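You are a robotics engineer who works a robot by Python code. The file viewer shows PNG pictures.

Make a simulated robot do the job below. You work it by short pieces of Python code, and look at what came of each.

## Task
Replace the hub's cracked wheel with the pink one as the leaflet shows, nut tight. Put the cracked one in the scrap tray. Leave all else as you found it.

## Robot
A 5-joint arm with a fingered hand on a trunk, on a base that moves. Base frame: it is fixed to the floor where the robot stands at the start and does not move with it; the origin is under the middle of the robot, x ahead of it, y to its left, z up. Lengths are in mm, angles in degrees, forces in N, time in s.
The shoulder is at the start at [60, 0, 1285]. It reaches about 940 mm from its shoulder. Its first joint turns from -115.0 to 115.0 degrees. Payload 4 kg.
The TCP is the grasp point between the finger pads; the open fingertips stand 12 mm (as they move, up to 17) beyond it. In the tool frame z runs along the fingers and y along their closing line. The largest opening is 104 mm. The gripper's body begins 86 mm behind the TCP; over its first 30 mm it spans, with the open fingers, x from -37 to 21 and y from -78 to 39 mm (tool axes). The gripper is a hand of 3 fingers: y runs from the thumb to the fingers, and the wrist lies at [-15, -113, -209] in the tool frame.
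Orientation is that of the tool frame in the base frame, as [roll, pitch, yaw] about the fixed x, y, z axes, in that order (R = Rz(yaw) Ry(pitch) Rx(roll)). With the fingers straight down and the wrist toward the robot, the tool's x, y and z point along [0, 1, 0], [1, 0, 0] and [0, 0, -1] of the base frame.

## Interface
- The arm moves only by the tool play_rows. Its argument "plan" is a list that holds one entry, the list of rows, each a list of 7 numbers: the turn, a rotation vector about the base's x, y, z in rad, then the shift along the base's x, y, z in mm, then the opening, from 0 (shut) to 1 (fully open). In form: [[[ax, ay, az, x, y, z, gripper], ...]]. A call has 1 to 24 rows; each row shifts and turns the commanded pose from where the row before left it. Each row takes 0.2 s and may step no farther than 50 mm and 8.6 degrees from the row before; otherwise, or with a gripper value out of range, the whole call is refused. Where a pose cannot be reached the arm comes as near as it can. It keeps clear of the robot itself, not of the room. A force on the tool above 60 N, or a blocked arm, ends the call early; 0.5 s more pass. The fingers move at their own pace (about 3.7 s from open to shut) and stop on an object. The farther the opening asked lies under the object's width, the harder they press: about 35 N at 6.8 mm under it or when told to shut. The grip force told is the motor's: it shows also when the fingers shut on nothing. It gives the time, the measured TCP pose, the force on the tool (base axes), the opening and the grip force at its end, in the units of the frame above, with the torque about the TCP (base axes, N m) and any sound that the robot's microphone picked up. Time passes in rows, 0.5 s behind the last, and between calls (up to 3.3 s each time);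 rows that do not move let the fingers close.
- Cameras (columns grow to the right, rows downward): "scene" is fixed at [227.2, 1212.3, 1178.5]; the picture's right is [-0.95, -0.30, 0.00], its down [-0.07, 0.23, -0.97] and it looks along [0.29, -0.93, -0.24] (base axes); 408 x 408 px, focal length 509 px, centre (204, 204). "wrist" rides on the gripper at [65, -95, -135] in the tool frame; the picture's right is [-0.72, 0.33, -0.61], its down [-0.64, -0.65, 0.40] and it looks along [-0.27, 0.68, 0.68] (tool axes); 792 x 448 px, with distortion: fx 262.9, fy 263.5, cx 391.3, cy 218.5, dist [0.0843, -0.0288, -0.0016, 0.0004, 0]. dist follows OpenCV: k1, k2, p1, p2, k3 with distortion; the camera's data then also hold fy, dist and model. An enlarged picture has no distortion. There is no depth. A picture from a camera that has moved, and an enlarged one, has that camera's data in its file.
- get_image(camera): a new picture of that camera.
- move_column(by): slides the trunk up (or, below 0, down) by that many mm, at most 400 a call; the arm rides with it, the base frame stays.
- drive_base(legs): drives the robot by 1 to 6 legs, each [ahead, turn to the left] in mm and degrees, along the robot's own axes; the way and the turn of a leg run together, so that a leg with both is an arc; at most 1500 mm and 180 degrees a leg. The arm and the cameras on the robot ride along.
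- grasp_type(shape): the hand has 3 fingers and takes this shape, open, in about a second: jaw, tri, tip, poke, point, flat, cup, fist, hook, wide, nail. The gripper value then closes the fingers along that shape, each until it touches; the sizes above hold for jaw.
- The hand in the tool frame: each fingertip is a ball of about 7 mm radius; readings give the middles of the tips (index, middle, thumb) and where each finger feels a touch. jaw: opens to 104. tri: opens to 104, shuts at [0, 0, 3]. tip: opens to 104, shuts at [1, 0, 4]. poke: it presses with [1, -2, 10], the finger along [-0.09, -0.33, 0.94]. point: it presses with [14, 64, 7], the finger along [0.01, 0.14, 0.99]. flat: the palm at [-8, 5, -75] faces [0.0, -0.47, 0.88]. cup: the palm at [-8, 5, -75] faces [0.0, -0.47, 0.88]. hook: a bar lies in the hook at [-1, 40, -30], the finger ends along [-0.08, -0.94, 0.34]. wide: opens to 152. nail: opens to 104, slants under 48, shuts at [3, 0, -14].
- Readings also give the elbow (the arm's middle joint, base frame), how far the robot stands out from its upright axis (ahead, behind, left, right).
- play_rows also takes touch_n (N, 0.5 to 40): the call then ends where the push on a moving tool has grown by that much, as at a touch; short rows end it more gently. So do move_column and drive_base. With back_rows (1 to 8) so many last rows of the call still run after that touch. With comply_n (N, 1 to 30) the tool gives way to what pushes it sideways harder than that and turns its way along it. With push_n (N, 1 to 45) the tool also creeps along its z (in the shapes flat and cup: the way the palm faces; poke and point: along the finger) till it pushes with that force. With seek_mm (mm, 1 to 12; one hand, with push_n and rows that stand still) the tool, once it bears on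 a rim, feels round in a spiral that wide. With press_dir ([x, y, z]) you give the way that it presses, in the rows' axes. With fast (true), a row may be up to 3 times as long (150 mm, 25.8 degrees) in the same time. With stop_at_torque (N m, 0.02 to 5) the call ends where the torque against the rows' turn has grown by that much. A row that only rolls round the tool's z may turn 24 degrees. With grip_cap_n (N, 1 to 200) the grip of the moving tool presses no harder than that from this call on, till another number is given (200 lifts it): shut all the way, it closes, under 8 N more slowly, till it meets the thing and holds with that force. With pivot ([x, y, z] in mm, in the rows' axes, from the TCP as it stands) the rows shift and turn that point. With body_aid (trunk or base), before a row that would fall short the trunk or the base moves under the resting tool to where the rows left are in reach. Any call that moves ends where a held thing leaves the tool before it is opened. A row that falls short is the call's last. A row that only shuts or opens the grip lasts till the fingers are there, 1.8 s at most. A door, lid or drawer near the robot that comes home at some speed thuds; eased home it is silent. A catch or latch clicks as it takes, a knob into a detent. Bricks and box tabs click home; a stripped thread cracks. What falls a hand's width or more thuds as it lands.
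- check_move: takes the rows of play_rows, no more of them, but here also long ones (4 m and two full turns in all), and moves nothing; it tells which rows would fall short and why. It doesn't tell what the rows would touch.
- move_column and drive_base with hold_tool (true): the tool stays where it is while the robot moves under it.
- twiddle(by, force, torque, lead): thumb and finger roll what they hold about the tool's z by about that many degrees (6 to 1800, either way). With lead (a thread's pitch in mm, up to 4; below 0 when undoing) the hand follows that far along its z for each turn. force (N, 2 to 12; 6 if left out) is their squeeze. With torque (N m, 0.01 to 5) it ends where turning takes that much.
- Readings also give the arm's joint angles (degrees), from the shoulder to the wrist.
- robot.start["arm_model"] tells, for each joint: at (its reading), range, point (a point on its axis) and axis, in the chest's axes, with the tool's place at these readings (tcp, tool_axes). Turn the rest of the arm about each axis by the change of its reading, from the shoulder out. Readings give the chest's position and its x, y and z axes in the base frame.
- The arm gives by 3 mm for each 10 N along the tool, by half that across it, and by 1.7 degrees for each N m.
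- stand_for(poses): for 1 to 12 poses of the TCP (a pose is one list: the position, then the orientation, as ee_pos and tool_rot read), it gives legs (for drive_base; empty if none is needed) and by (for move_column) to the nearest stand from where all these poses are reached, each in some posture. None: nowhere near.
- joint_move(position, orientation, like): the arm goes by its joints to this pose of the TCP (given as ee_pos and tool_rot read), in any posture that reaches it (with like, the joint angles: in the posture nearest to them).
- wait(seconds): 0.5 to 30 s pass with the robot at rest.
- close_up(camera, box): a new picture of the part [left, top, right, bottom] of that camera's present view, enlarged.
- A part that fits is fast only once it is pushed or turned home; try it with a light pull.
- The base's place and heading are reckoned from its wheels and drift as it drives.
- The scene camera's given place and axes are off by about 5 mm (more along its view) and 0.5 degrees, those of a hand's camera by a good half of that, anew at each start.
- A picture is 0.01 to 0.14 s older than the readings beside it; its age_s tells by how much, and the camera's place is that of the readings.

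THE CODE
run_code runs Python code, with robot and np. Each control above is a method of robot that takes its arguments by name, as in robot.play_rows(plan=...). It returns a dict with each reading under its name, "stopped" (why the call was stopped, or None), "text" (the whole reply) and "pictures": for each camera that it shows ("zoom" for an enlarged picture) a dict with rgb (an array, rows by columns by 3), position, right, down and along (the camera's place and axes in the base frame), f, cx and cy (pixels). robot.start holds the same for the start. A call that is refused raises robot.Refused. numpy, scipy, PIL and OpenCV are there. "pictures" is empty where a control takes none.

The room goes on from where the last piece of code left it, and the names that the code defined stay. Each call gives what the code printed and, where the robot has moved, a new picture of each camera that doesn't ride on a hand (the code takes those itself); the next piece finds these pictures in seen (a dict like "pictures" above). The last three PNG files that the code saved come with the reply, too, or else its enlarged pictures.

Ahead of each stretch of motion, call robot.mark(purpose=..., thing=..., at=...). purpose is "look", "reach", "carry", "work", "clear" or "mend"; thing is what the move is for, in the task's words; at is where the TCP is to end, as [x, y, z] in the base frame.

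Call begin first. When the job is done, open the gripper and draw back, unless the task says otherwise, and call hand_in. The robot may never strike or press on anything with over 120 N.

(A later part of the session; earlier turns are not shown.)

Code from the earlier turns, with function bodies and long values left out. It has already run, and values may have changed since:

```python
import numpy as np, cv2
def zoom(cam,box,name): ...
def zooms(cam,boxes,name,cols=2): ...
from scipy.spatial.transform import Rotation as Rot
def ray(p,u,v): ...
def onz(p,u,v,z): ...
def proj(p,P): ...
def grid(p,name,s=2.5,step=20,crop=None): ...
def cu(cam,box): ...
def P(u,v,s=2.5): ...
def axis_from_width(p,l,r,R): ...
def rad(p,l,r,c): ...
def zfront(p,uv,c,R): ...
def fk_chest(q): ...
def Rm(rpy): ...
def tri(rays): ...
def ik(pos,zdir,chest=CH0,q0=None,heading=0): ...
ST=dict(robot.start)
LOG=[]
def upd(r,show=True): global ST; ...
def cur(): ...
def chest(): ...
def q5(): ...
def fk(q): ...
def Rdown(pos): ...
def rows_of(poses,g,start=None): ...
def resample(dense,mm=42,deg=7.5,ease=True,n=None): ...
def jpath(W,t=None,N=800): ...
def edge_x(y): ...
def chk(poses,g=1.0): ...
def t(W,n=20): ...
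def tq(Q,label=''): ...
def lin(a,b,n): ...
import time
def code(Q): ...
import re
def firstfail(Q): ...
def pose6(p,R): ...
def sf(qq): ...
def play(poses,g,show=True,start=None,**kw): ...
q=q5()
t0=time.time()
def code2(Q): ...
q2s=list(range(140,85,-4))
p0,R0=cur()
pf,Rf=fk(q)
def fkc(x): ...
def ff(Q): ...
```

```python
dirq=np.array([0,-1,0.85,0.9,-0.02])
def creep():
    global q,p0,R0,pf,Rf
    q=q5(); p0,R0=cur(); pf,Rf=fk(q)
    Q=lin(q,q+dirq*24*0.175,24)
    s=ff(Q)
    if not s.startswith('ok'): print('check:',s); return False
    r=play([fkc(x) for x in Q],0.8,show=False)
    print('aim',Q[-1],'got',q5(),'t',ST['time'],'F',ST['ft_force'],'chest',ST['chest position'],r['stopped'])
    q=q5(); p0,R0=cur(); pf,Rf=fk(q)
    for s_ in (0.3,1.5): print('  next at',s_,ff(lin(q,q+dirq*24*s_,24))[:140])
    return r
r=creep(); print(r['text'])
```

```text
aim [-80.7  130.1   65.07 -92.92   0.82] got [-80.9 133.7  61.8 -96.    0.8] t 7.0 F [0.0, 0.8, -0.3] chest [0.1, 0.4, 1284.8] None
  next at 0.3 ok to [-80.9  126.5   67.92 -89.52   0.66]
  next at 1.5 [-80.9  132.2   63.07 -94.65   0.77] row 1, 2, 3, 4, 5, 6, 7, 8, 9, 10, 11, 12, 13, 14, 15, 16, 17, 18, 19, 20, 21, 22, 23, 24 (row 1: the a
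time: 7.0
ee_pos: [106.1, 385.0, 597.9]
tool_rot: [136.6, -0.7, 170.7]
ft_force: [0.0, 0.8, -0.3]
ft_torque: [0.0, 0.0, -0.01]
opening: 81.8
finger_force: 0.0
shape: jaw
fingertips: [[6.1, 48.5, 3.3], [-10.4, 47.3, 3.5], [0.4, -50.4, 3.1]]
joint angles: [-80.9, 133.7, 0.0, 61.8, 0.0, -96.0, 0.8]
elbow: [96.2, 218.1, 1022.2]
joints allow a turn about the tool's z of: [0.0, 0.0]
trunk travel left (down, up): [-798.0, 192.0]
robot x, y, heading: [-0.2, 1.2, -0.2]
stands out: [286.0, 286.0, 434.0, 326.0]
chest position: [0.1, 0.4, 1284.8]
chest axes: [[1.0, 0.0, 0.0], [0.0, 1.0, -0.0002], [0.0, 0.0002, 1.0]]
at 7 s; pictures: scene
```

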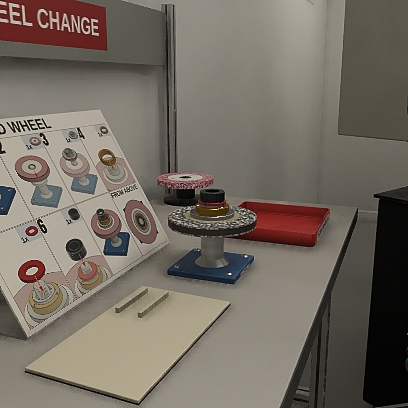

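```python
print(list(r.keys()))
g=robot.get_image(camera='wrist'); print(g['text']); w=g['pictures']['wrist']
print(w['position'],cur()[0]+cur()[1]@np.array([65,-95,-135]))
print(robot.check_move(plan=[[[0,0,0,0,0,0,0.8]]])['text'])
print([cur()[0]+cur()[1]@np.array(t) for t in ST['fingertips']])
qq=np.array([-80.7,134.3,61.5,-96.7,0.9]); print(fk(qq)[0],fk(qq+dirq*24*.175)[0])
for s_ in (0.3,0.4,0.5,0.7,1.0): print('  next at',s_,ff(lin(q,q+dirq*24*s_,24))[:140])
for s_ in (0.2,0.3,0.5): print('  pure',s_,ff(lin(q,q+np.array([0,-1,0,0,0])*24*s_,24))[:140])
```

```text
['stopped', 'text', 'time', 'ee_pos', 'tool_rot', 'ft_force', 'ft_torque', 'opening', 'finger_force', 'shape', 'fingertips', 'joint angles', 'elbow', "joints allow a turn about the tool's z of", 'trunk travel left (down, up)', 'robot x, y, heading', 'stands out', 'chest position', 'chest axes', 'pictures']
taken
[ 16.4 235.8 632.1] [ 16.21 235.78 631.51]
every row is in reach
fingertips at the last pose, as now bent (base frame): [[107.0, 423.0, 629.0], [123.0, 420.0, 629.0], [100.0, 351.0, 562.0]]
[array([106.51, 422.94, 628.9 ]), array([122.67, 419.55, 627.73]), array([ 99.69, 351.1 , 561.03])]
[106.62 380.95 597.97] [109.63 399.01 601.53]
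  next at 0.3 ok to [-80.9  126.5   67.92 -89.52   0.66]
  next at 0.4 ok to [-80.9  124.1   69.96 -87.36   0.61]
  next at 0.5 ok to [-80.9  121.7   72.   -85.2    0.56]
  next at 0.7 [-80.9  133.    62.39 -95.37   0.79] row 1, 2, 4, 5, 6, 8, 14 (row 1: the arm would meet the robot's body; short by 3.0 mm and 1.0 degrees; 
  next at 1.0 [-80.9  132.7   62.65 -95.1    0.78] row 1, 2, 3, 4, 5, 6, 7, 8, 9, 10, 11, 12, 13, 14, 15, 16, 17, 18, 19, 20, 21, 22, 23, 24 (row 1: the a
  pure 0.2 [-80.9 130.9  61.8 -96.    0.8] row 14, 21 (row 14: the arm would meet the robot's body; short by 3.0 mm and 0.0 degrees; the last pose is i
  pure 0.3 [-80.9 133.4  61.8 -96.    0.8] row 1, 2, 3, 4, 5, 6, 7, 8, 9, 10, 11, 12, 13, 14, 15, 16, 17, 18, 19, 20, 21, 22, 23, 24 (row 1: the arm wo
  pure 0.5 [-80.9 133.2  61.8 -96.    0.8] row 1, 2, 3, 4, 5, 6, 7, 8, 9, 10, 11, 12, 13, 14, 15, 16, 17, 18, 19, 20, 21, 22, 23, 24 (row 1: the arm wo
at 7 s; pictures: scene
```

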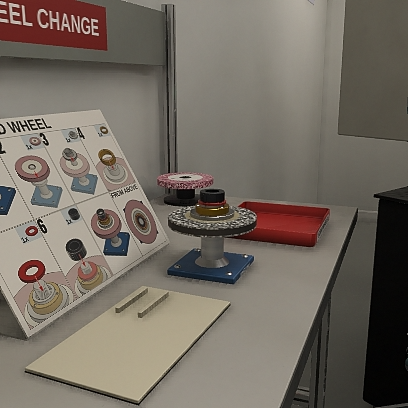

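```python
robot.mark(purpose='mend',thing='arm posture, on the way to the nut',at=[float(v) for v in cur()[0]])
r=upd(robot.move_column(by=-200,hold_tool=True)); print(r['stopped'])
```

```text
time: 7.5
ee_pos: [106.1, 385.0, 597.9]
tool_rot: [136.6, -0.7, 170.7]
ft_force: [0.0, 0.2, -0.2]
ft_torque: [-0.02, 0.0, -0.01]
opening: 81.8
finger_force: 0.0
shape: jaw
fingertips: [[6.1, 48.5, 3.3], [-10.4, 47.3, 3.5], [0.4, -50.4, 3.1]]
joint angles: [-80.9, 133.7, 0.0, 61.8, 0.0, -96.0, 0.8]
out of reach, approached as far as the arm can: row 1
robot x, y, heading: [-0.2, 1.2, -0.2]
chest position: [0.1, 0.4, 1284.8]

None
at 8 s; pictures: scene
```

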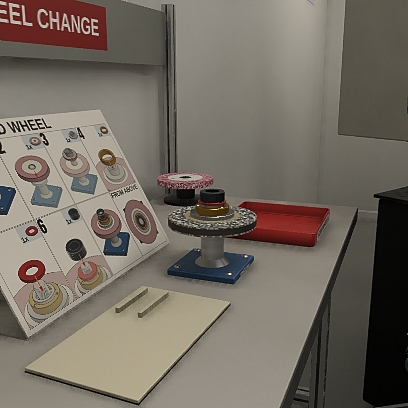

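```python
q=q5(); p0,R0=cur(); pf,Rf=fk(q)
def one(Q):
    s=str(chk([fkc(x) for x in Q],0.8))
    if 'every row' in s: return '    .'
    m=re.search(r'short by ([\d.]+) mm',s); k=int(re.search(r'row (\d+)',s).group(1))
    return '%2d:%-2d'%(k,float(m.group(1))) if len(Q)>1 else '%5d'%float(m.group(1))
d2=[-6,-3,-2,-1,-0.5,0,0.5,1,2,3,6,12]
print('    ',' '.join('%5.1f'%x for x in d2))
for d1 in (-30,-24,-18,-12,-6,-3,0,3,6,9,12,15,18,24):
    print('%4d'%d1,' '.join(one([q+[d1,x,0,0,0]]) for x in d2))
print('q4/q6')
for d4,d6 in ((-30,0),(-15,0),(10,0),(20,0),(0,40),(-20,90)):
    a=q+[0,0,d4,d6,0]
    print(d4,d6,' '.join(one(lin(q,a,12)+[a+[0,x,0,0,0]]) for x in d2))
```

```text
-6.0  -3.0  -2.0  -1.0  -0.5   0.0   0.5   1.0   2.0   3.0   6.0  12.0
 -30   231   212   208   204   202   201    65   111   143   159   180   220
 -24   191   172   168   164   162   161   160    70   107   122   146   198
 -18   153   132   127   124   122   121   121    32    75    92   120   177
 -12   119    93    87    83    82    81    81     9    50    65    96   163
  -6    93    58    50    43    41    41     .     7    29    42    78   154
  -3    85    46    34    25    22    20     .     5    20    33    73   152
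   0    83    42    28    14     7     .     .     .    16    29    71   150
   3    86    47    35    25    22     .     .     4    19    32    72   150
   6    95    60    51    44    42     .     .     6    28    40    76   152
   9   107    77    69    64     .     .     .     9    37    51    83   154
  12   123    95    89    84     .     .     .     9    50    63    92   158
  15   140   115   109    10     5     .     .    24    61    75   103   165
  18   158   134   129    31    26    21    17    32    75    90   115   171
  24   196   175    77    68    65    60    56    71   107   120   142   189
q4/q6
-30 0  1:20  1:20  1:20  1:20  1:20  1:20  1:20  1:20  1:20  1:20  1:20  1:20
-15 0  1:10  1:10  1:10  1:10  1:10  1:10  1:10  1:10  1:10  1:10  1:10  1:10
10 0  1:7   1:7   1:7   1:7   1:7   1:7   1:7   1:7   1:7   1:7   1:7   1:7 
20 0  1:13  1:13  1:13  1:13  1:13  1:13  1:13  1:13  1:13  1:13  1:13  1:13
0 40  1:14  1:14  1:14  1:14  1:14  1:14  1:14  1:14  1:14  1:14  1:14  1:14
-20 90  1:24  1:24  1:24  1:24  1:24  1:24  1:24  1:24  1:24  1:24  1:24  1:24
at 8 s; pictures: scene
```

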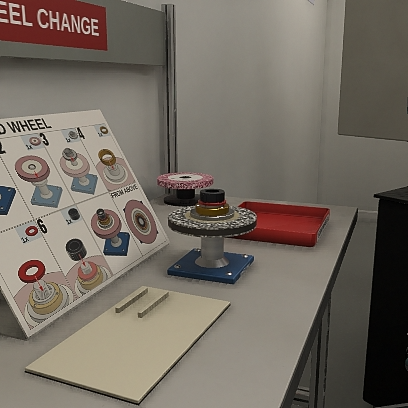

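```python
def jm(x):
    p6=pose6(*fk(x))
    try:
        r=robot.joint_move(position=p6[:3],orientation=p6[3:],like=[float(x[0]),float(x[1]),0,float(x[2]),0,float(x[3]),float(x[4])]); upd(r); print(r['stopped']); return True
    except robot.Refused as e: print(x,np.round(p6[:3]),'refused:',e); return False
robot.mark(purpose='reach',thing='nut',at=[465,414,988])
for x in ([-80,60,115,-45,0],[-80,80,105,-60,0],[-80,96,95,-70,0],[-80,99,105,-100,0],[-76,98,100,-60,0],[-88,98,100,-80,0],[-80,120,75,-85,0],[-80,126,68,-90,0],[-80,130,65,-93,0]):
    if jm(x): break
```

```text
[-80, 60, 115, -45, 0] [139. 533. 894.] refused: it found no way there; nothing moved
[-80, 80, 105, -60, 0] [136. 515. 787.] refused: it found no way there; nothing moved
[-80, 96, 95, -70, 0] [130. 482. 706.] refused: it found no way there; nothing moved
[-80, 99, 105, -100, 0] [122. 435. 765.] refused: it found no way there; nothing moved
[-76, 98, 100, -60, 0] [139. 381. 653.] refused: it found no way there; nothing moved
[-88, 98, 100, -80, 0] [ 61. 449. 710.] refused: it found no way there; nothing moved
[-80, 120, 75, -85, 0] [120. 425. 617.] refused: it found no way there; nothing moved
[-80, 126, 68, -90, 0] [119. 420. 611.] refused: it found no way there; nothing moved
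[-80, 130, 65, -93, 0] [115. 400. 603.] refused: it found no way there; nothing moved
at 8 s; pictures: scene
```

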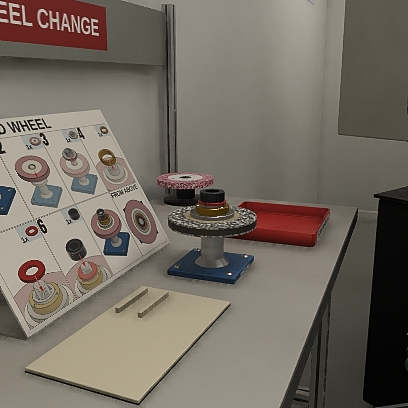

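```python
q=q5(); p0,R0=cur(); pf,Rf=fk(q)
Q=lin(q,q+np.array([0,-2.0,1.0,1.0,0]),8)
r=play([fkc(x) for x in Q],0.8,comply_n=8)
print('aim',Q[-1],fkc(Q[-1])[0])
```

```text
time: 8.0
ee_pos: [106.1, 385.0, 597.9]
tool_rot: [136.6, -0.7, 170.7]
ft_force: [0.6, 0.4, -0.2]
ft_torque: [0.03, 0.01, 0.0]
opening: 81.8
finger_force: 0.0
shape: jaw
fingertips: [[6.1, 48.5, 3.3], [-10.4, 47.3, 3.5], [0.4, -50.4, 3.1]]
joint angles: [-80.9, 133.7, 0.0, 61.8, 0.0, -96.0, 0.8]
out of reach, approached as far as the arm can: row 1 (row 1: the arm would meet the robot's body; short by 2.0 mm and 0.0 degrees)
joints allow a turn about the tool's z of: [0.0, 0.0]
robot x, y, heading: [-0.2, 1.2, -0.2]
chest position: [0.1, 0.4, 1284.8]

aim [-80.9 131.7  62.8 -95.    0.8] [108.49 399.95 604.75]
at 8 s; pictures: scene
```

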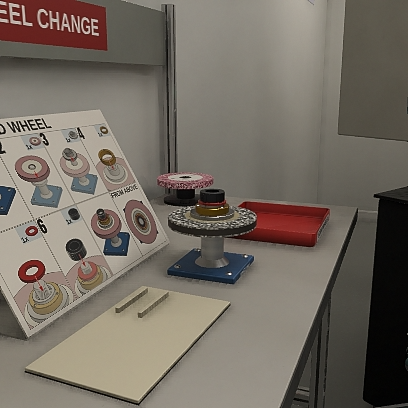

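```python
az=np.radians(-q5()[0]); pd=[float(0.47*np.cos(az)),float(0.47*np.sin(az)),0.88]
pb=cur()[0]
try:
    r=upd(robot.play_rows(plan=[[[0,0,0,0,0,0,0.8]]*2],push_n=3,press_dir=pd)); print(r['stopped'],cur()[0]-pb)
except robot.Refused as e: print('refused',e)
```

```text
time: 8.3
ee_pos: [106.1, 385.0, 597.9]
tool_rot: [136.6, -0.7, 170.7]
ft_force: [0.7, -0.5, -1.0]
ft_torque: [-0.01, 0.0, 0.01]
opening: 81.8
finger_force: 0.1
shape: jaw
fingertips: [[6.1, 48.5, 3.3], [-10.4, 47.3, 3.5], [0.4, -50.4, 3.1]]
joint angles: [-80.9, 133.7, 0.0, 61.8, 0.0, -96.0, 0.8]
out of reach, approached as far as the arm can: row 1 (row 1: the arm would meet the robot's body; short by 0.0 mm and 0.0 degrees)
joints allow a turn about the tool's z of: [0.0, 0.0]
robot x, y, heading: [-0.2, 1.2, -0.2]
chest position: [0.1, 0.4, 1284.8]

None [0. 0. 0.]
at 8 s; pictures: scene
```

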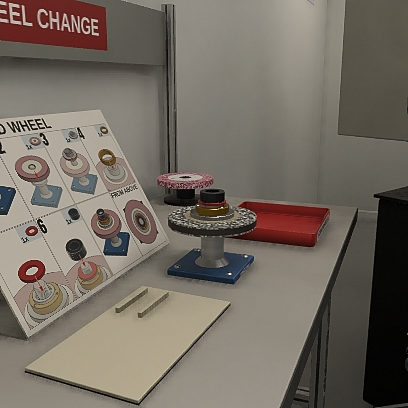

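```python
import inspect
try: print(inspect.signature(robot.check_move))
except Exception as e: print(e)
q=q5(); p0,R0=cur(); pf,Rf=fk(q)
def code3(x):
    s=str(chk([fkc(x)],0.8))
    if 'every row' in s: return '.'
    if 'another posture' in s: return 'o'
    return '-'
t0=time.time()
q2s=np.arange(140,99,-1.0)
print('     '+''.join(str(int(x)//10%10) for x in q2s));print('     '+''.join(str(int(x)%10) for x in q2s))
for q1 in (-110,-104,-98,-92,-86,-80,-74,-68,-62,-56,-50):
    print('%4d'%q1,''.join(code3(np.array([q1,q2,58,-85,0])) for q2 in q2s),round(time.time()-t0))
    if time.time()-t0>200: break
```

```text
(**given)
     43333333333222222222211111111110000000000
     09876543210987654321098765432109876543210
-110 ------oo--------------------------------- 18
-104 ------o------------------------------oooo 25
 -98 ------o------------------------------oooo 32
 -92 ------o-----------------------------ooooo 40
 -86 ------o-----------------------------ooooo 49
 -80 ------.------------------------------oooo 58
 -74 ------.------------------------------oooo 67
 -68 ------..------------------------------ooo 74
 -62 --------------------------------------ooo 81
 -56 ------------------------------------ooooo 88
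 -50 ---------------------------------oooooooo 96
at 8 s; pictures: scene
```

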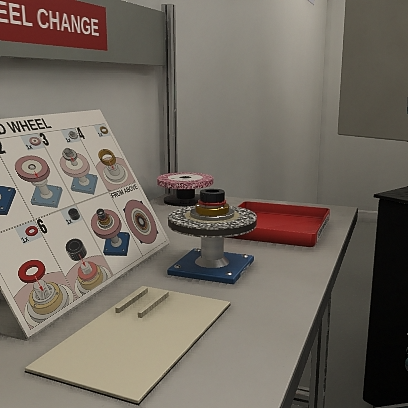

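```python
def sync():
    global q,p0,R0,pf,Rf
    q=q5(); p0,R0=cur(); pf,Rf=fk(q)
def lim(d):
    d=np.array(d,float); s=str(chk([fkc(q+d)],0.8)); L=np.linalg.norm(fkc(q+d)[0]-p0)
    if 'every row' in s: return 1.0
    return 1-float(re.search(r'short by ([\d.]+) mm',s).group(1))/L
def lims(): print('q',q,'q2 up %.2f down %.2f'%(4*lim([0,4,0,0,0]),4*lim([0,-4,0,0,0])),'t',ST['time'])
sync(); lims()
robot.mark(purpose='mend',thing='arm posture, on the way to the nut',at=[float(v) for v in cur()[0]])
Q=lin(q,q+np.array([0,2.0,-2.6,0.6,0]),12)
r=play([fkc(x) for x in Q],0.8); print('aim',Q[-1],fkc(Q[-1])[0])
sync(); lims()
```

```text
q [-80.9 133.7  61.8 -96.    0.8] q2 up 0.87 down 0.00 t 8.3
time: 10.8
ee_pos: [106.1, 382.6, 595.0]
tool_rot: [136.6, -0.7, 170.7]
ft_force: [-0.4, -0.2, 0.5]
ft_torque: [-0.01, 0.0, 0.01]
opening: 81.8
finger_force: 0.1
shape: jaw
fingertips: [[6.1, 48.5, 3.3], [-10.4, 47.3, 3.5], [0.4, -50.4, 3.1]]
joint angles: [-80.9, 134.3, 0.0, 61.0, 0.0, -95.8, 0.8]
joints allow a turn about the tool's z of: [0.0, 0.0]
robot x, y, heading: [-0.2, 1.2, -0.2]
chest position: [0.1, 0.4, 1284.8]

aim [-80.9 135.7  59.2 -95.4   0.8] [105.22 379.5  589.8 ]
q [-80.9 134.3  61.  -95.8   0.8] q2 up 0.01 down 0.66 t 10.8
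at 11 s; pictures: scene
```

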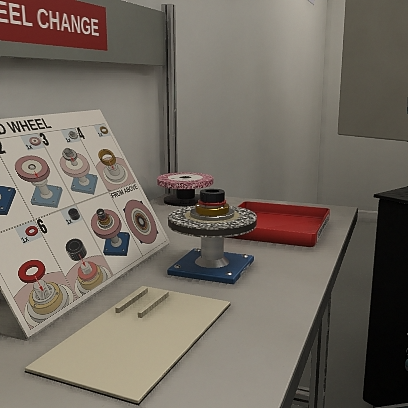

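```python
sync()
best=[]
for q2 in (101.5,):
  for q4 in range(80,125,4):
    for q6 in range(-112,-40,4):
        x=np.array([q[0],q2,q4,q6,q[4]]); p,R=fkc(x)
        d=np.linalg.norm(p-p0); a=np.degrees(Rot.from_matrix(R@R0.T).magnitude())
        if d<149 and a<25.5: best.append((np.abs(x-q).max(),round(d),round(a,1),x,p))
best.sort(key=lambda b:b[0])
for b in best[:6]+best[-3:]: print(b)
x=best[0][3]
for kw in ({},{'fast':True}):
    try: print(kw,robot.check_move(plan=[rows_of([fkc(x)],0.8)],**kw)['text'])
    except Exception as e: print(kw,'refused',e)
```

```text
(32.80000000000001, 146, 22.0, array([-80.9, 101.5,  84. , -64. ,   0.8]), array([125.88, 506.07, 670.42]))
(32.80000000000001, 142, 18.0, array([-80.9, 101.5,  88. , -72. ,   0.8]), array([123.56, 491.59, 684.15]))
(32.80000000000001, 126, 22.0, array([-80.9, 101.5,  88. , -68. ,   0.8]), array([121.95, 481.5 , 671.06]))
(32.80000000000001, 142, 14.0, array([-80.9, 101.5,  92. , -80. ,   0.8]), array([121.11, 476.29, 700.3 ]))
(32.80000000000001, 125, 18.0, array([-80.9, 101.5,  92. , -76. ,   0.8]), array([119.64, 467.13, 686.53]))
(32.80000000000001, 109, 22.0, array([-80.9, 101.5,  92. , -72. ,   0.8]), array([118.03, 457.04, 673.43]))
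(51.0, 133, 18.0, array([-80.9, 101.5, 112. , -96. ,   0.8]), array([100.96, 350.48, 723.69]))
(51.0, 123, 22.0, array([-80.9, 101.5, 112. , -92. ,   0.8]), array([ 99.34, 340.39, 710.6 ]))
(55.0, 143, 22.0, array([-80.9, 101.5, 116. , -96. ,   0.8]), array([ 95.92, 318.99, 722.84]))
{} would fall short: row 1 (row 1: the arm would meet the robot's body; short by 145.0 mm and 22.0 degrees; another posture of the arm reaches the last pose; with body_aid the robot looks for a place from which the rows are in reach)
fingertips at the last pose, as now bent (base frame): [[127.0, 553.0, 685.0], [143.0, 550.0, 685.0], [117.0, 461.0, 650.0]]
{'fast': True} would fall short: row 1 (row 1: the arm would meet the robot's body; short by 145.0 mm and 22.0 degrees; another posture of the arm reaches the last pose; with body_aid the robot looks for a place from which the rows are in reach)
fingertips at the last pose, as now bent (base frame): [[127.0, 553.0, 685.0], [143.0, 550.0, 685.0], [117.0, 461.0, 650.0]]
at 11 s; pictures: scene
```

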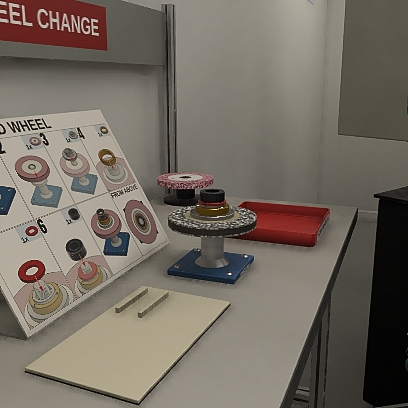

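```python
x=np.array([q[0],101.0,88,-68,q[4]])
robot.mark(purpose='mend',thing='arm posture, on the way to the nut',at=[float(v) for v in fkc(x)[0]])
r=play([fkc(x)],0.8,fast=True); print('aim',x,fkc(x)[0])
sync(); lims()
```

```text
time: 11.2
ee_pos: [106.2, 384.4, 596.3]
tool_rot: [136.6, -0.8, 171.0]
ft_force: [0.1, 0.3, 0.1]
ft_torque: [0.01, 0.04, 0.0]
opening: 81.8
finger_force: 0.0
shape: jaw
fingertips: [[6.1, 48.5, 3.3], [-10.4, 47.3, 3.5], [0.4, -50.4, 3.1]]
joint angles: [-80.9, 134.3, 0.0, 60.8, 0.0, -95.6, 0.8]
out of reach, approached as far as the arm can: row 1 (row 1: the arm would meet the robot's body; short by 126.0 mm and 21.0 degrees)
joints allow a turn about the tool's z of: [0.0, 0.0]
robot x, y, heading: [-0.2, 1.2, -0.2]
chest position: [0.1, 0.4, 1284.8]

aim [-80.9 101.   88.  -68.    0.8] [122.79 486.77 675.32]
q [-80.9 134.3  60.8 -95.6   0.8] q2 up 0.74 down 0.09 t 11.2
at 11 s; pictures: scene
```

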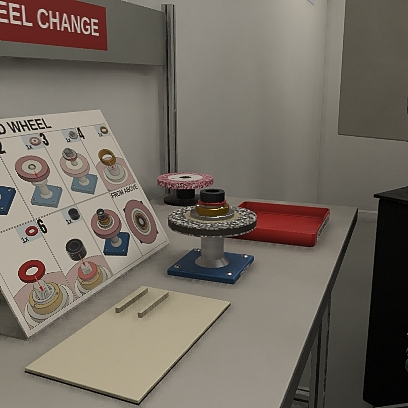

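```python
upd(robot.wait(seconds=0.5)); sync(); lims()
def probe(Q,d=(0,4,0,0,0)):
    Q=list(Q); Q.append(Q[-1]+np.array(d,float))
    s=str(chk([fkc(x) for x in Q],0.8))
    if 'every row' in s: return 'all'
    k=int(re.search(r'row (\d+)',s).group(1)); L=np.linalg.norm(fkc(Q[-1])[0]-fkc(Q[-2])[0])
    return k,round(4*(1-float(re.search(r'short by ([\d.]+) mm',s).group(1))/L),2)
for dl in (0.001,0.003,0.006,0.01,0.02,0.03,0.05,0.08,0.12):
    Q=lin(q,q+[0,-23*dl,0,0,0],23); Q2=lin(q,q+[0,23*dl,0,0,0],23)
    print(dl,'down then up',probe(Q),' up then down',probe(Q2,(0,-4,0,0,0)))
```

```text
time: 11.7
ee_pos: [106.2, 384.4, 596.4]
tool_rot: [136.6, -0.8, 171.0]
ft_force: [1.2, 0.0, 0.2]
mean force: [-0.26, 0.15, 0.24]
ft_torque: [0.01, 0.0, 0.02]
opening: 81.8
finger_force: 0.0
shape: jaw
fingertips: [[6.1, 48.5, 3.3], [-10.4, 47.3, 3.5], [0.4, -50.4, 3.1]]
joint angles: [-80.9, 134.3, 0.0, 60.8, 0.0, -95.6, 0.8]
robot x, y, heading: [-0.2, 1.2, -0.2]
chest position: [0.1, 0.4, 1284.8]

q [-80.9 134.3  60.8 -95.6   0.8] q2 up 0.74 down 0.09 t 11.7
0.001 down then up (24, 0.74)  up then down (24, 0.01)
0.003 down then up (24, 0.74)  up then down (24, 0.01)
0.006 down then up (3, 3.71)  up then down (3, 3.71)
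0.01 down then up (2, 3.78)  up then down (3, 3.78)
0.02 down then up (2, 3.78)  up then down (3, 3.78)
0.03 down then up (2, 3.78)  up then down (3, 3.78)
0.05 down then up (2, 3.71)  up then down (3, 3.78)
0.08 down then up (2, 3.71)  up then down (3, 3.78)
0.12 down then up (2, 3.64)  up then down (3, 3.78)
at 12 s; pictures: scene
```

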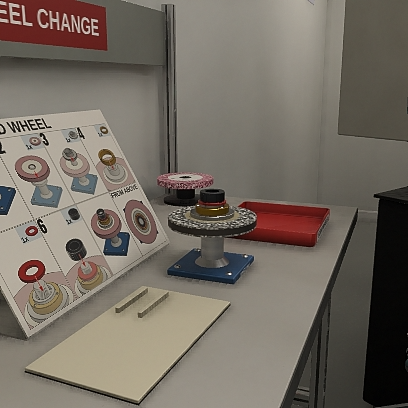

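```python
def full(rows): return robot.check_move(plan=[rows])['text'].split('\n')[0][:250]
z=[0,0,0,0,0,0,0.8]
print('zeros',full([z]*24))
for d in ([0,0.01,0,0,0],[0,-0.01,0,0,0],[0,0.1,0,0,0],[0,0.3,0,0,0],[0,-0.3,0,0,0],[0,0,1,0,0],[0,0,-1,0,0],[0,0,0,2,0],[0,0,0,-0.7,0],[0,0,0,0,7],[1,0,0,0,0],[-1,0,0,0,0]):
    Q=lin(q,q+24*np.array(d),24); print(d,full(rows_of([fkc(x) for x in Q],0.8)))
for d in (0.2,0.4,0.6,0.8,1.0,1.2,1.5,-0.1,-0.2,-0.3,-0.5):
    print(d,full(rows_of([fkc(q+[0,d,0,0,0])],0.8))[:120])
for L in LOG: print(L['time'],L['ee_pos'],L['tool_rot'],L['joint angles'],L.get('elbow'),fk([L['joint angles'][i] for i in (0,1,3,5,6)])[0])
```

```text
zeros every row is in reach
[0, 0.01, 0, 0, 0] every row is in reach
[0, -0.01, 0, 0, 0] every row is in reach
[0, 0.1, 0, 0, 0] every row is in reach
[0, 0.3, 0, 0, 0] would fall short: row 7, 8, 9, 10, 11, 12, 13, 14, 15, 16, 17, 18, 19, 20, 21, 22, 23, 24 (row 7: the arm would meet the robot's body; short by 3.0 mm and 0.0 degrees; no clear posture reaches the last pose from here; with body_aid the robot looks fo
[0, -0.3, 0, 0, 0] would fall short: row 1, 2, 3, 4, 5, 6, 7, 8, 9, 10, 11, 12, 13, 14, 15, 16, 17, 18, 19, 20, 21, 22, 23, 24 (row 1: the arm would meet the robot's body; short by 4.0 mm and 0.0 degrees; the last pose is in reach with the trunk moved by -150.0 mm; wit
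[0, 0, 1, 0, 0] would fall short: row 1, 2, 3, 4, 5, 6, 7, 8, 9, 10, 11, 12, 13, 14, 15, 16, 17, 18, 19, 20, 21, 22, 23, 24 (row 1: the arm would meet the robot's body; short by 4.0 mm and 1.0 degrees; no clear posture reaches the last pose from here; with body_aid 
[0, 0, -1, 0, 0] would fall short: row 1, 2, 3, 4, 5, 6, 7, 8, 9, 10, 11, 12, 13, 14, 15, 16, 17, 18, 19, 20, 21, 22, 23, 24 (row 1: the arm would meet the robot's body; short by 5.0 mm and 1.0 degrees; the last pose is in reach with the trunk moved by -150.0 mm; wit
[0, 0, 0, 2, 0] would fall short: row 1, 2, 3, 4, 5, 6, 7, 8, 9, 10, 11, 12, 13, 14, 15, 16, 17, 18, 19, 20, 21, 22, 23, 24 (row 1: the arm would meet the robot's body; short by 3.0 mm and 1.0 degrees; the last pose is in reach with the trunk moved by -200.0 mm; wit
[0, 0, 0, -0.7, 0] would fall short: row 2, 3, 4, 6, 7, 8, 12, 13, 14 (row 2: the arm would meet the robot's body; short by 4.0 mm and 1.0 degrees; no clear posture reaches the last pose from here; with body_aid the robot looks for a place from which the rows are in re
[0, 0, 0, 0, 7] would fall short: row 1, 2, 3, 4, 5, 6, 7, 8, 9, 10, 11, 12, 13, 14, 15, 16, 17, 18, 19, 20, 21, 22, 23, 24 (row 1: the arm would meet the robot's body; short by 2.0 mm and 3.0 degrees; the last pose is in reach with the trunk moved by -200.0 mm; wit
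[1, 0, 0, 0, 0] would fall short: row 1, 2, 3, 4, 18, 19, 20, 21, 22, 23, 24 (row 1: the arm would meet the robot's body; short by 3.0 mm and 0.0 degrees; the last pose is in reach with the trunk moved by -200.0 mm; with body_aid the robot looks for a place from whi
[-1, 0, 0, 0, 0] would fall short: row 1, 2, 3, 4, 5, 6, 7, 8, 9, 10, 11, 12, 13, 14, 16 (row 1: the arm would meet the robot's body; short by 3.0 mm and 1.0 degrees; the last pose is in reach with the trunk moved by -200.0 mm; with body_aid the robot looks for a pla
0.2 every row is in reach
0.4 every row is in reach
0.6 every row is in reach
0.8 every row is in reach
1.0 every row is in reach
1.2 would fall short: row 1 (row 1: the arm would meet the robot's body; short by 5.0 mm and 0.0 degrees; the last pose is i
1.5 would fall short: row 1 (row 1: the arm would meet the robot's body; short by 10.0 mm and 1.0 degrees; another posture o
-0.1 every row is in reach
-0.2 every row is in reach
-0.3 would fall short: row 1 (row 1: the arm would meet the robot's body; short by 4.0 mm and 0.0 degrees; the last pose is i
-0.5 would fall short: row 1 (row 1: the arm would meet the robot's body; short by 6.0 mm and 0.0 degrees; the last pose is i
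2.1 [105.9, 380.0, 598.2] [136.2, -0.9, 170.5] [-80.7, 134.3, 0.0, 61.5, 0.0, -96.7, 0.9] [98.0, 214.0, 1019.8] [106.62 380.95 597.97]
7.0 [106.1, 385.0, 597.9] [136.6, -0.7, 170.7] [-80.9, 133.7, 0.0, 61.8, 0.0, -96.0, 0.8] [96.2, 218.1, 1022.2] [105.99 385.13 598.33]
7.5 [106.1, 385.0, 597.9] [136.6, -0.7, 170.7] [-80.9, 133.7, 0.0, 61.8, 0.0, -96.0, 0.8] [96.2, 218.1, 1022.2] [105.99 385.13 598.33]
8.0 [106.1, 385.0, 597.9] [136.6, -0.7, 170.7] [-80.9, 133.7, 0.0, 61.8, 0.0, -96.0, 0.8] [96.2, 218.1, 1022.2] [105.99 385.13 598.33]
8.3 [106.1, 385.0, 597.9] [136.6, -0.7, 170.7] [-80.9, 133.7, 0.0, 61.8, 0.0, -96.0, 0.8] [96.2, 218.1, 1022.2] [105.99 385.13 598.33]
10.8 [106.1, 382.6, 595.0] [136.6, -0.7, 170.7] [-80.9, 134.3, 0.0, 61.0, 0.0, -95.8, 0.8] [94.2, 214.4, 1022.7] [105.75 383.63 595.85]
11.2 [106.2, 384.4, 596.3] [136.6, -0.8, 171.0] [-80.9, 134.3, 0.0, 60.8, 0.0, -95.6, 0.8] [94.2, 214.4, 1022.7] [105.95 384.84 595.65]
11.7 [106.2, 384.4, 596.4] [136.6, -0.8, 171.0] [-80.9, 134.3, 0.0, 60.8, 0.0, -95.6, 0.8] [94.2, 214.4, 1022.7] [105.95 384.84 595.65]
at 12 s; pictures: scene
```

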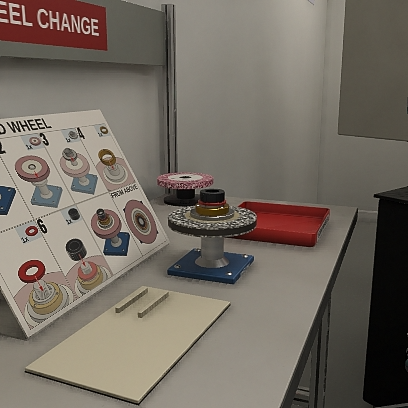

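```python
def probe(Q,d):
    Q=list(Q); a=Q[-1] if Q else q; Q.append(a+np.array([0,d,0,0,0],float))
    s=str(chk([fkc(x) for x in Q],0.8))
    if 'every row' in s: return 'all'
    k=int(re.search(r'row (\d+)',s).group(1)); L=np.linalg.norm(fkc(Q[-1])[0]-fkc(a)[0])
    sh=float(re.search(r'short by ([\d.]+) mm',s).group(1))
    return ('%.2f'%(abs(d)*(1-sh/L))) if k==len(Q) else 'r%d:%d'%(k,sh)
for st in (0.05,0.1,0.2,0.3,-0.02,-0.05,-0.1,-0.2):
    print(st,'n rows then down:',[probe(lin(q,q+[0,n*st,0,0,0],n),-3) for n in (0,1,2,3,4,5,6,10,23)])
    print(st,'n rows then up  :',[probe(lin(q,q+[0,n*st,0,0,0],n),3) for n in (0,1,2,3,4,5,6,10,23)])
def maxok(Q,sg):
    a=Q[-1]; best=0
    for d in (0.3,0.5,0.8,1.1,1.4,1.8,2.4,3.2):
        if 'every row' in str(chk([fkc(x) for x in Q+[a+[0,sg*d,0,0,0]]],0.8)): best=d
        else: break
    return best
for st in (0.02,0.05,0.1,0.2,-0.01,-0.02,-0.05,-0.1,-0.2):
    Q=lin(q,q+[0,23*st,0,0,0],23); print(st,'largest passing last row: down',maxok(Q,-1),'up',maxok(Q,1))
```

```text
0.05 n rows then down: ['0.03', '-0.12', '0.03', '-0.04', '-0.04', '-0.04', '0.03', '-0.04', '0.32']
0.05 n rows then up  : ['0.68', '0.90', '0.75', '0.90', '0.75', '0.90', '0.68', '0.75', '0.32']
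0.1 n rows then down: ['0.03', '-0.12', '0.03', '-0.04', '-0.04', '-0.04', '0.03', '0.25', '0.61']
0.1 n rows then up  : ['0.68', '1.04', '0.75', '0.90', '0.75', '0.75', '0.68', '0.46', '0.03']
0.2 n rows then down: ['0.03', '-0.12', '0.03', '-0.04', '-0.04', '0.03', '0.25', '0.68', 'r15:3']
0.2 n rows then up  : ['0.68', '0.90', '0.75', '0.90', '0.75', '0.68', '0.46', '0.03', 'r15:3']
0.3 n rows then down: ['0.03', '-0.12', '0.03', '0.03', '0.17', '0.46', '0.68', 'r7:3', 'r7:3']
0.3 n rows then up  : ['0.68', '0.90', '0.75', '0.68', '0.46', '0.32', '-0.04', 'r7:3', 'r7:3']
-0.02 n rows then down: ['0.03', '-0.12', '0.03', '-0.04', '-0.04', '-0.04', '0.03', '-0.04', '-0.04']
-0.02 n rows then up  : ['0.68', '0.90', '0.75', '0.90', '0.75', '0.75', '0.68', '0.75', '0.75']
-0.05 n rows then down: ['0.03', '-0.12', '0.03', '-0.04', '-0.04', '-0.04', '0.03', '-0.04', '-0.04']
-0.05 n rows then up  : ['0.68', '0.90', '0.75', '0.90', '0.75', '0.75', '0.68', '0.75', '0.75']
-0.1 n rows then down: ['0.03', '-0.12', '0.03', '-0.12', '0.03', '-0.04', '0.03', '-0.04', '-0.04']
-0.1 n rows then up  : ['0.68', '1.04', '0.75', '0.90', '0.75', '0.75', '0.68', '0.75', '0.75']
-0.2 n rows then down: ['0.03', '-0.12', 'r2:4', 'r2:4', 'r2:4', 'r2:4', 'r2:4', 'r2:4', 'r2:4']
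-0.2 n rows then up  : ['0.68', '0.90', 'r2:4', 'r2:4', 'r2:4', 'r2:4', 'r2:4', 'r2:4', 'r2:4']
0.02 largest passing last row: down 0.3 up 0.8
0.05 largest passing last row: down 0.5 up 0.5
0.1 largest passing last row: down 0.8 up 0
0.2 largest passing last row: down 0 up 0
-0.01 largest passing last row: down 0 up 0.8
-0.02 largest passing last row: down 0 up 0.8
-0.05 largest passing last row: down 0 up 0.8
-0.1 largest passing last row: down 0 up 0.8
-0.2 largest passing last row: down 0 up 0
at 12 s; pictures: scene
```

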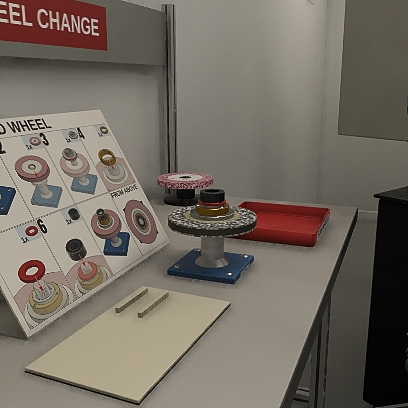

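```python
def code4(x):
    s=str(chk([fkc(q+[0,-3,0,0,0]),fkc(x)],0.8))
    return 'o' if 'another posture' in s else ('-' if ('trunk moved' in s or 'no clear' in s or 'base' in s or 'lean' in s) else '?')
q2s=np.arange(132,137.01,0.2)
print('              '+''.join(str(int(round(x*10))//10%10) if abs(x-round(x))<.01 else ' ' for x in q2s))
for q1,q4,q6 in ((-110,58,-85),(-100,58,-85),(-90,58,-85),(-81,40,-50),(-81,70,-100),(-81,25,-20),(-75,40,-50),(-70,40,-50),(-67,40,-50)):
    print('%4d %3d %4d '%(q1,q4,q6),''.join(code3(np.array([q1,q2,q4,q6,0])) for q2 in q2s))
print([m for m in dir(robot) if not m.startswith('_')])
```

```text
2    3    4    5    6    7
-110  58  -85  -------------oooo...ooo---
-100  58  -85  -------------------.ooo---
 -90  58  -85  -----------------...ooo---
 -81  40  -50  -----------------------ooo
 -81  70 -100  -----------------..oo-----
 -81  25  -20  --------------------------
 -75  40  -50  --------------------oooooo
 -70  40  -50  -----------------ooooooooo
 -67  40  -50  --------------------oooooo
['Refused', 'start']
at 12 s; pictures: scene
```

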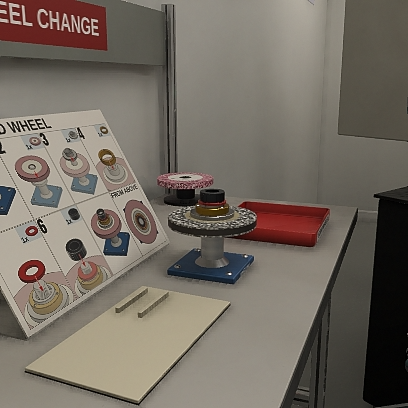

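```python
for k in range(2):
    sync()
    Q=lin(q,q+dirq*24*0.175,24)
    r=play([fkc(x) for x in Q],0.8,show=False)
    print('got',q5(),ST['elbow'],ST['ee_pos'],'t',ST['time'],'F',ST['ft_force'],[l for l in r['text'].split('\n') if 'reach' in l])
sync(); lims()
```

```text
got [-80.8 134.   61.3 -95.7   0.7] [96.1, 213.0, 1024.9] [107.9, 384.7, 596.4] t 16.6 F [-0.1, 0.2, -0.7] []
got [-80.8 134.   61.3 -95.7   0.7] [96.1, 213.0, 1024.9] [107.9, 384.7, 596.4] t 21.5 F [0.6, 0.7, -0.1] []
q [-80.8 134.   61.3 -95.7   0.7] q2 up 0.88 down 0.01 t 21.5
at 22 s; pictures: scene
```

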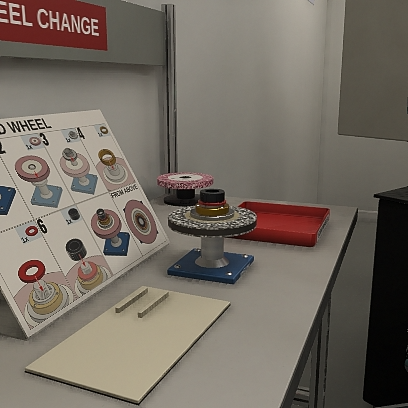

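```python
sync()
ok=False
for x in ([-80,132.8,62,-95,0],[-80,132,63,-95,0],[-80,148,52,-110,0],[-80,140,56,-100,0],[-80,136.5,59,-97,0],[-80,135.5,60,-96,0]):
    if jm(x): ok=True; break
if not ok:
    Q=lin(q,[-80,90,100,-70,0],8)
    r=play([fkc(x) for x in Q],0.8,body_aid='trunk')
sync(); lims()
```

```text
[-80, 132.8, 62, -95, 0] [114. 392. 600.] refused: it found no way there; nothing moved
[-80, 132, 63, -95, 0] [114. 394. 602.] refused: it found no way there; nothing moved
[-80, 148, 52, -110, 0] [ 97. 296. 596.] refused: it found no way there; nothing moved
[-80, 140, 56, -100, 0] [107. 356. 590.] refused: it found no way there; nothing moved
[-80, 136.5, 59, -97, 0] [110. 373. 592.] refused: it found no way there; nothing moved
[-80, 135.5, 60, -96, 0] [111. 376. 591.] refused: it found no way there; nothing moved
time: 21.8
ee_pos: [107.9, 384.7, 596.4]
tool_rot: [136.6, -0.7, 170.7]
ft_force: [-0.4, 0.1, 0.3]
ft_torque: [0.02, 0.01, 0.0]
opening: 81.8
finger_force: 0.0
shape: jaw
fingertips: [[6.1, 48.5, 3.3], [-10.4, 47.3, 3.5], [0.4, -50.4, 3.1]]
joint angles: [-80.8, 134.0, 0.0, 61.3, 0.0, -95.7, 0.7]
out of reach, approached as far as the arm can: row 1 (row 1: the arm would meet the robot's body; short by 28.0 mm and 3.0 degrees)
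joints allow a turn about the tool's z of: [0.0, 0.0]
moved under the tool (ahead, left, up): [0.0, 0.0, 0.0]
robot x, y, heading: [-0.2, 1.2, -0.2]
chest position: [0.1, 0.4, 1284.8]

q [-80.8 134.   61.3 -95.7   0.7] q2 up 0.81 down 0.01 t 21.8
at 22 s; pictures: scene
```

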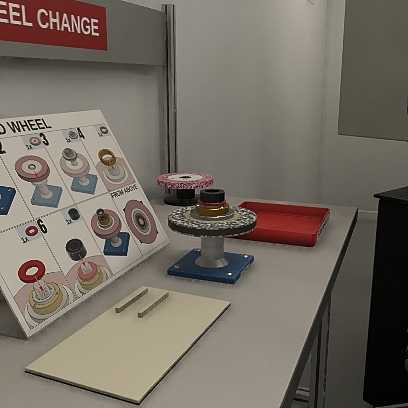

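```python
def ck(Q,**kw):
    s=robot.check_move(plan=[rows_of([fkc(x) for x in Q],0.8)],**kw)['text'].split('\n')[0]
    return re.sub(r'; (with body_aid|the last pose|no clear|another).*','',s).replace("the arm would meet the robot's body",'body').replace('would fall short: ','')
print(robot.check_move(plan=[[[0,0,0,0,0,0,0.8]]])['text'],[p0+R0@np.array(t) for t in ST['fingertips']])
for d in ([0,-33,27,28,0],[0,-20,17,18,0],[0,-10,8.5,9,0],[0,-5,4,4,0],[0,-2,1.7,1.8,0],[0,-10,0,0,0],[0,-3,0,0,0],[0,3,0,0,0],[0,10,0,0,0],[0,10,-8.5,-9,0],[0,0.2,0,20,0],[0,0.2,0,0,20],[0,0,0,0,20],[0,-1,0,0,20],[0,0.2,-10,0,0]):
    x=q+np.array(d); p,R=fkc(x)
    print(d,'len %.0f %.0f'%(np.linalg.norm(p-p0),np.degrees(Rot.from_matrix(R@R0.T).magnitude())),'|',ck([x]),'| fast',ck([x],fast=True))
def raw(rows,**kw):
    s=robot.check_move(plan=[[[float(v) for v in r] for r in rows]],**kw)['text'].split('\n')[0]
    return re.sub(r'; (with body_aid|the last pose|no clear|another).*','',s).replace("the arm would meet the robot's body",'body').replace('would fall short: ','')
for ax in np.eye(3):
  for a in (0.03,-0.03,0.14,-0.14):
    print(ax*a,raw([np.r_[ax*a,3,20,25,0.8]]),'|',raw([np.r_[ax*a,0,0,0,0.8]]))
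```

```text
every row is in reach
fingertips at the last pose, as now bent (base frame): [[107.0, 422.0, 628.0], [123.0, 419.0, 628.0], [100.0, 350.0, 562.0]] [array([108.31, 422.64, 627.4 ]), array([124.47, 419.25, 626.23]), array([101.49, 350.8 , 559.53])]
[0, -33, 27, 28, 0] len 127 22 | row 1 (row 1: body; short by 128.0 mm and 22.0 degrees | fast row 1 (row 1: body; short by 128.0 mm and 22.0 degrees
[0, -20, 17, 18, 0] len 75 15 | row 1 (row 1: body; short by 75.0 mm and 16.0 degrees | fast row 1 (row 1: body; short by 75.0 mm and 16.0 degrees
[0, -10, 8.5, 9, 0] len 42 8 | row 1 (row 1: body; short by 42.0 mm and 7.0 degrees | fast row 1 (row 1: body; short by 42.0 mm and 7.0 degrees
[0, -5, 4, 4, 0] len 25 3 | row 1 (row 1: body; short by 25.0 mm and 3.0 degrees | fast row 1 (row 1: body; short by 25.0 mm and 3.0 degrees
[0, -2, 1.7, 1.8, 0] len 9 2 | row 1 (row 1: body; short by 9.0 mm and 1.0 degrees | fast row 1 (row 1: body; short by 9.0 mm and 1.0 degrees
[0, -10, 0, 0, 0] len 138 10 | row 1 (row 1: body; short by 138.0 mm and 10.0 degrees | fast row 1 (row 1: body; short by 138.0 mm and 10.0 degrees
[0, -3, 0, 0, 0] len 41 3 | row 1 (row 1: body; short by 42.0 mm and 3.0 degrees | fast row 1 (row 1: body; short by 42.0 mm and 3.0 degrees
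[0, 3, 0, 0, 0] len 41 3 | row 1 (row 1: body; short by 30.0 mm and 2.0 degrees | fast row 1 (row 1: body; short by 30.0 mm and 2.0 degrees
[0, 10, 0, 0, 0] len 138 10 | row 1 (row 1: body; short by 125.0 mm and 9.0 degrees | fast row 1 (row 1: body; short by 125.0 mm and 9.0 degrees
[0, 10, -8.5, -9, 0] len 50 8 | row 1 (row 1: body; short by 46.0 mm and 7.0 degrees | fast row 1 (row 1: body; short by 46.0 mm and 7.0 degrees
[0, 0.2, 0, 20, 0] len 85 20 | row 1 (row 1: body; short by 84.0 mm and 20.0 degrees | fast row 1 (row 1: body; short by 84.0 mm and 20.0 degrees
[0, 0.2, 0, 0, 20] len 13 20 | row 1 (row 1: body; short by 13.0 mm and 20.0 degrees | fast row 1 (row 1: body; short by 13.0 mm and 20.0 degrees
[0, 0, 0, 0, 20] len 13 20 | row 1 (row 1: body; short by 14.0 mm and 20.0 degrees | fast row 1 (row 1: body; short by 14.0 mm and 20.0 degrees
[0, -1, 0, 0, 20] len 22 20 | row 1 (row 1: body; short by 22.0 mm and 20.0 degrees | fast row 1 (row 1: body; short by 22.0 mm and 20.0 degrees
[0, 0.2, -10, 0, 0] len 77 10 | row 1 (row 1: body; short by 77.0 mm and 10.0 degrees | fast row 1 (row 1: body; short by 77.0 mm and 10.0 degrees
[0.03 0.   0.  ] row 1 (row 1: body; short by 33.0 mm and 2.0 degrees | every row is in reach
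[-0.03 -0.   -0.  ] row 1 (row 1: body; short by 33.0 mm and 2.0 degrees | every row is in reach
[0.14 0.   0.  ] row 1 (row 1: body; short by 8.0 mm and 2.0 degrees | row 1 (row 1: body; short by 0.0 mm and 8.0 degrees
[-0.14 -0.   -0.  ] row 1 (row 1: body; short by 33.0 mm and 8.0 degrees | row 1 (row 1: body; short by 1.0 mm and 8.0 degrees
[0.   0.03 0.  ] row 1 (row 1: body; short by 33.0 mm and 2.0 degrees | every row is in reach
[-0.   -0.03 -0.  ] row 1 (row 1: body; short by 33.0 mm and 2.0 degrees | every row is in reach
[0.   0.14 0.  ] row 1 (row 1: body; short by 33.0 mm and 8.0 degrees | row 1 (row 1: the arm can't take that pose from this posture; short by 1.0 mm and 8.0 degrees
[-0.   -0.14 -0.  ] row 1 (row 1: body; short by 33.0 mm and 8.0 degrees | row 1 (row 1: the arm can't take that pose from this posture; short by 3.0 mm and 4.0 degrees
[0.   0.   0.03] row 1 (row 1: body; short by 33.0 mm and 2.0 degrees | every row is in reach
[-0.   -0.   -0.03] row 1 (row 1: body; short by 33.0 mm and 2.0 degrees | every row is in reach
[0.   0.   0.14] row 1 (row 1: the arm can't take that pose from this posture; short by 33.0 mm and 8.0 degrees | row 1 (row 1: the arm can't take that pose from this posture; short by 1.0 mm and 8.0 degrees
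[-0.   -0.   -0.14] row 1 (row 1: the arm can't take that pose from this posture; short by 33.0 mm and 8.0 degrees | row 1 (row 1: the arm can't take that pose from this posture; short by 1.0 mm and 8.0 degrees
at 22 s; pictures: scene
```

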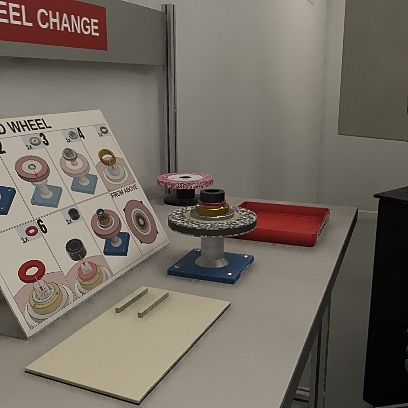

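```python
sync()
for d in (-1.0,-0.7,-0.5,-0.3,-0.15,0,0.15,0.3,0.5):
    x=q+dirq*(-d)
    print(d,end=' ')
    if jm(x): break
sync(); lims()
```

```text
-1.0 [-80.8  133.    62.15 -94.8    0.68] [107. 389. 597.] refused: it found no way there; nothing moved
-0.7 [-80.8  133.3   61.89 -95.07   0.69] [107. 388. 597.] refused: it found no way there; nothing moved
-0.5 [-80.8  133.5   61.72 -95.25   0.69] [107. 387. 597.] refused: it found no way there; nothing moved
-0.3 time: 22.5
ee_pos: [107.0, 386.1, 597.7]
tool_rot: [136.6, -0.7, 170.6]
ft_force: [0.5, -0.2, -0.1]
ft_torque: [-0.01, 0.0, 0.0]
opening: 81.8
finger_force: 0.0
shape: jaw
fingertips: [[6.1, 48.5, 3.3], [-10.4, 47.3, 3.5], [0.4, -50.4, 3.1]]
joint angles: [-80.7, 134.0, 0.0, 61.0, 0.0, -95.4, 0.7]
robot x, y, heading: [-0.2, 1.2, -0.2]
chest position: [0.1, 0.4, 1284.8]

None
q [-80.7 134.   61.  -95.4   0.7] q2 up 0.67 down 0.09 t 22.5
at 23 s; pictures: scene
```

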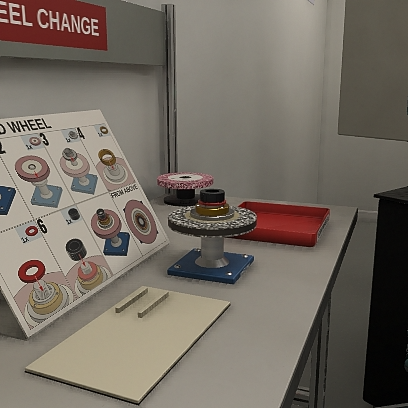

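```python
sync()
r=play([fkc(q-dirq*0.35)],0.62,show=False); 
r=upd(robot.play_rows(plan=[[[0,0,0,0,0,0,0.62]]*2]),False)
sync(); lims()
az=np.radians(-q5()[0]); pd=[float(0.35*np.cos(az)),float(0.35*np.sin(az)),0.94]
pb=cur()[0]
r=upd(robot.play_rows(plan=[[[0,0,0,0,0,0,1.0]]*3],push_n=40,press_dir=pd)); print(r['stopped'],cur()[0]-pb)
sync(); lims(); print(robot.check_move(plan=[[[0,0,0,0,0,0,1.0]]])['text'],[p0+R0@np.array(t) for t in ST['fingertips']])
```

```text
q [-80.8 134.1  61.1 -95.6   0.8] q2 up 0.45 down 0.30 t 23.8
time: 24.5
ee_pos: [107.5, 385.2, 596.7]
tool_rot: [136.6, -0.7, 170.7]
ft_force: [-0.5, 0.5, -0.3]
ft_torque: [-0.01, 0.0, 0.02]
opening: 97.0
finger_force: 0.0
shape: jaw
fingertips: [[6.4, 57.7, 2.3], [-10.4, 58.3, 3.2], [0.1, -58.9, 2.8]]
joint angles: [-80.8, 134.1, 0.0, 61.0, 0.0, -95.6, 0.8]
out of reach, approached as far as the arm can: row 1 (row 1: the arm would meet the robot's body; short by 0.0 mm and 0.0 degrees)
joints allow a turn about the tool's z of: [0.0, 0.0]
robot x, y, heading: [-0.2, 1.2, -0.2]
chest position: [0.1, 0.4, 1284.8]
stops so far: 1
stopped in row 1: the arm was blocked (arm near the robot's body); the commanded pose is now the measured one

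stopped in row 1: the arm was blocked (arm near the robot's body); the commanded pose is now the measured one [ 0.1  0.1 -0.2]
q [-80.8 134.1  61.  -95.6   0.8] q2 up 0.37 down 0.30 t 24.5
every row is in reach
fingertips at the last pose, as now bent (base frame): [[108.0, 429.0, 635.0], [125.0, 428.0, 634.0], [99.0, 344.0, 555.0]] [array([108.67, 429.09, 634.75]), array([125.42, 427.42, 634.3 ]), array([100.28, 344.97, 554.2 ])]
at 25 s; pictures: scene
```

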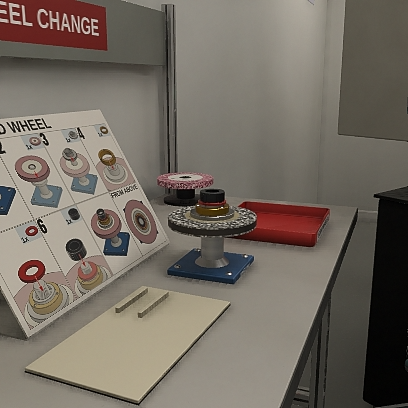

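```python
def brief(r): print('t',ST['time'],'q',q5(),'tcp',ST['ee_pos'],ST['tool_rot'],'F',ST['ft_force'],'open',ST['opening'],[l for l in r['text'].split('\n') if 'reach' in l or 'stopped' in l])
r=upd(robot.play_rows(plan=[[[0,0,0,0,0,0,1.0]]*8],push_n=1,press_dir=pd),False); brief(r); sync(); lims()
```

```text
t 25.9 q [-80.8 133.7  61.7 -95.8   0.8] tcp [107.1, 385.4, 598.0] [136.6, -0.7, 170.7] F [0.4, -0.5, -0.5] open 101.4 ["out of reach, approached as far as the arm can: row 6 (row 6: the arm would meet the robot's body; short by 0.0 mm and 0.0 degrees)"]
q [-80.8 133.7  61.7 -95.8   0.8] q2 up 0.88 down 0.00 t 25.9
at 26 s; pictures: scene
```

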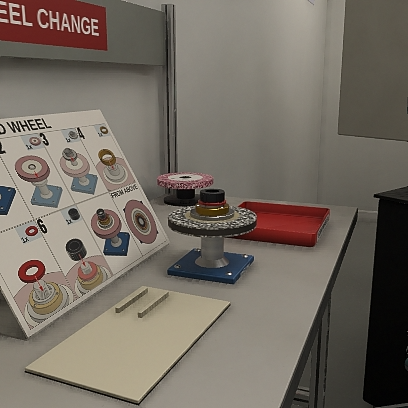

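```python
nd=[-v for v in pd]
r=upd(robot.play_rows(plan=[[[0,0,0,0,0,0,1.0]]*20],push_n=1,press_dir=nd),False); brief(r); sync(); lims()
```

```text
t 28.1 q [-80.8 134.5  60.4 -95.4   0.8] tcp [106.3, 383.6, 595.2] [136.6, -0.7, 170.7] F [0.9, 0.3, -1.4] open 101.4 ["out of reach, approached as far as the arm can: row 10 (row 10: the arm would meet the robot's body; short by 0.0 mm and 0.0 degrees)"]
q [-80.8 134.5  60.4 -95.4   0.8] q2 up 0.02 down 0.67 t 28.1
at 28 s; pictures: scene
```

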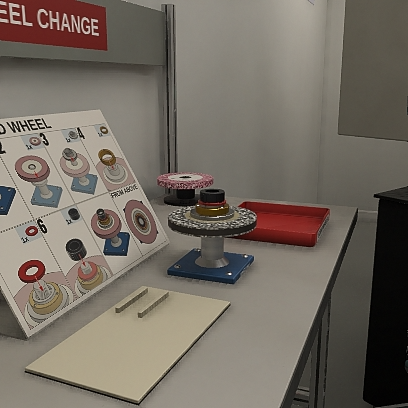

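```python
def pw(): print('pointwise at q1=-95:',' '.join('%g%s'%(x,code3(np.array([-95,x,58,-85,0]))) for x in (120,131,132,133,133.5,134,134.5,135,136,138)))
pw()
for k in range(3):
    r=upd(robot.play_rows(plan=[[[0,0,0,0,0,0,1.0]]*6],push_n=40,press_dir=nd),False); brief(r); sync(); lims()
    if not r['stopped']: break
pw()
try: print(robot.check_move(plan=[[[0,0,0,0,0,0,1.0]]],bogus=1)['text'])
except Exception as e: print('bogus:',e)
```

```text
pointwise at q1=-95: 120- 131- 132- 133- 133.5- 134. 134.5o 135- 136- 138-
t 28.6 q [-80.8 134.5  60.5 -95.4   0.8] tcp [106.3, 383.7, 595.3] [136.6, -0.7, 170.7] F [-0.2, 0.3, 0.2] open 101.4 ["out of reach, approached as far as the arm can: row 1 (row 1: the arm would meet the robot's body; short by 0.0 mm and 0.0 degrees)"]
q [-80.8 134.5  60.5 -95.4   0.8] q2 up 0.02 down 0.67 t 28.6
pointwise at q1=-95: 120- 131- 132- 133- 133.5- 134. 134.5o 135- 136- 138-
every row is in reach
fingertips at the last pose, as now bent (base frame): [[108.0, 429.0, 633.0], [125.0, 427.0, 633.0], [99.0, 344.0, 553.0]]
at 29 s; pictures: scene
```

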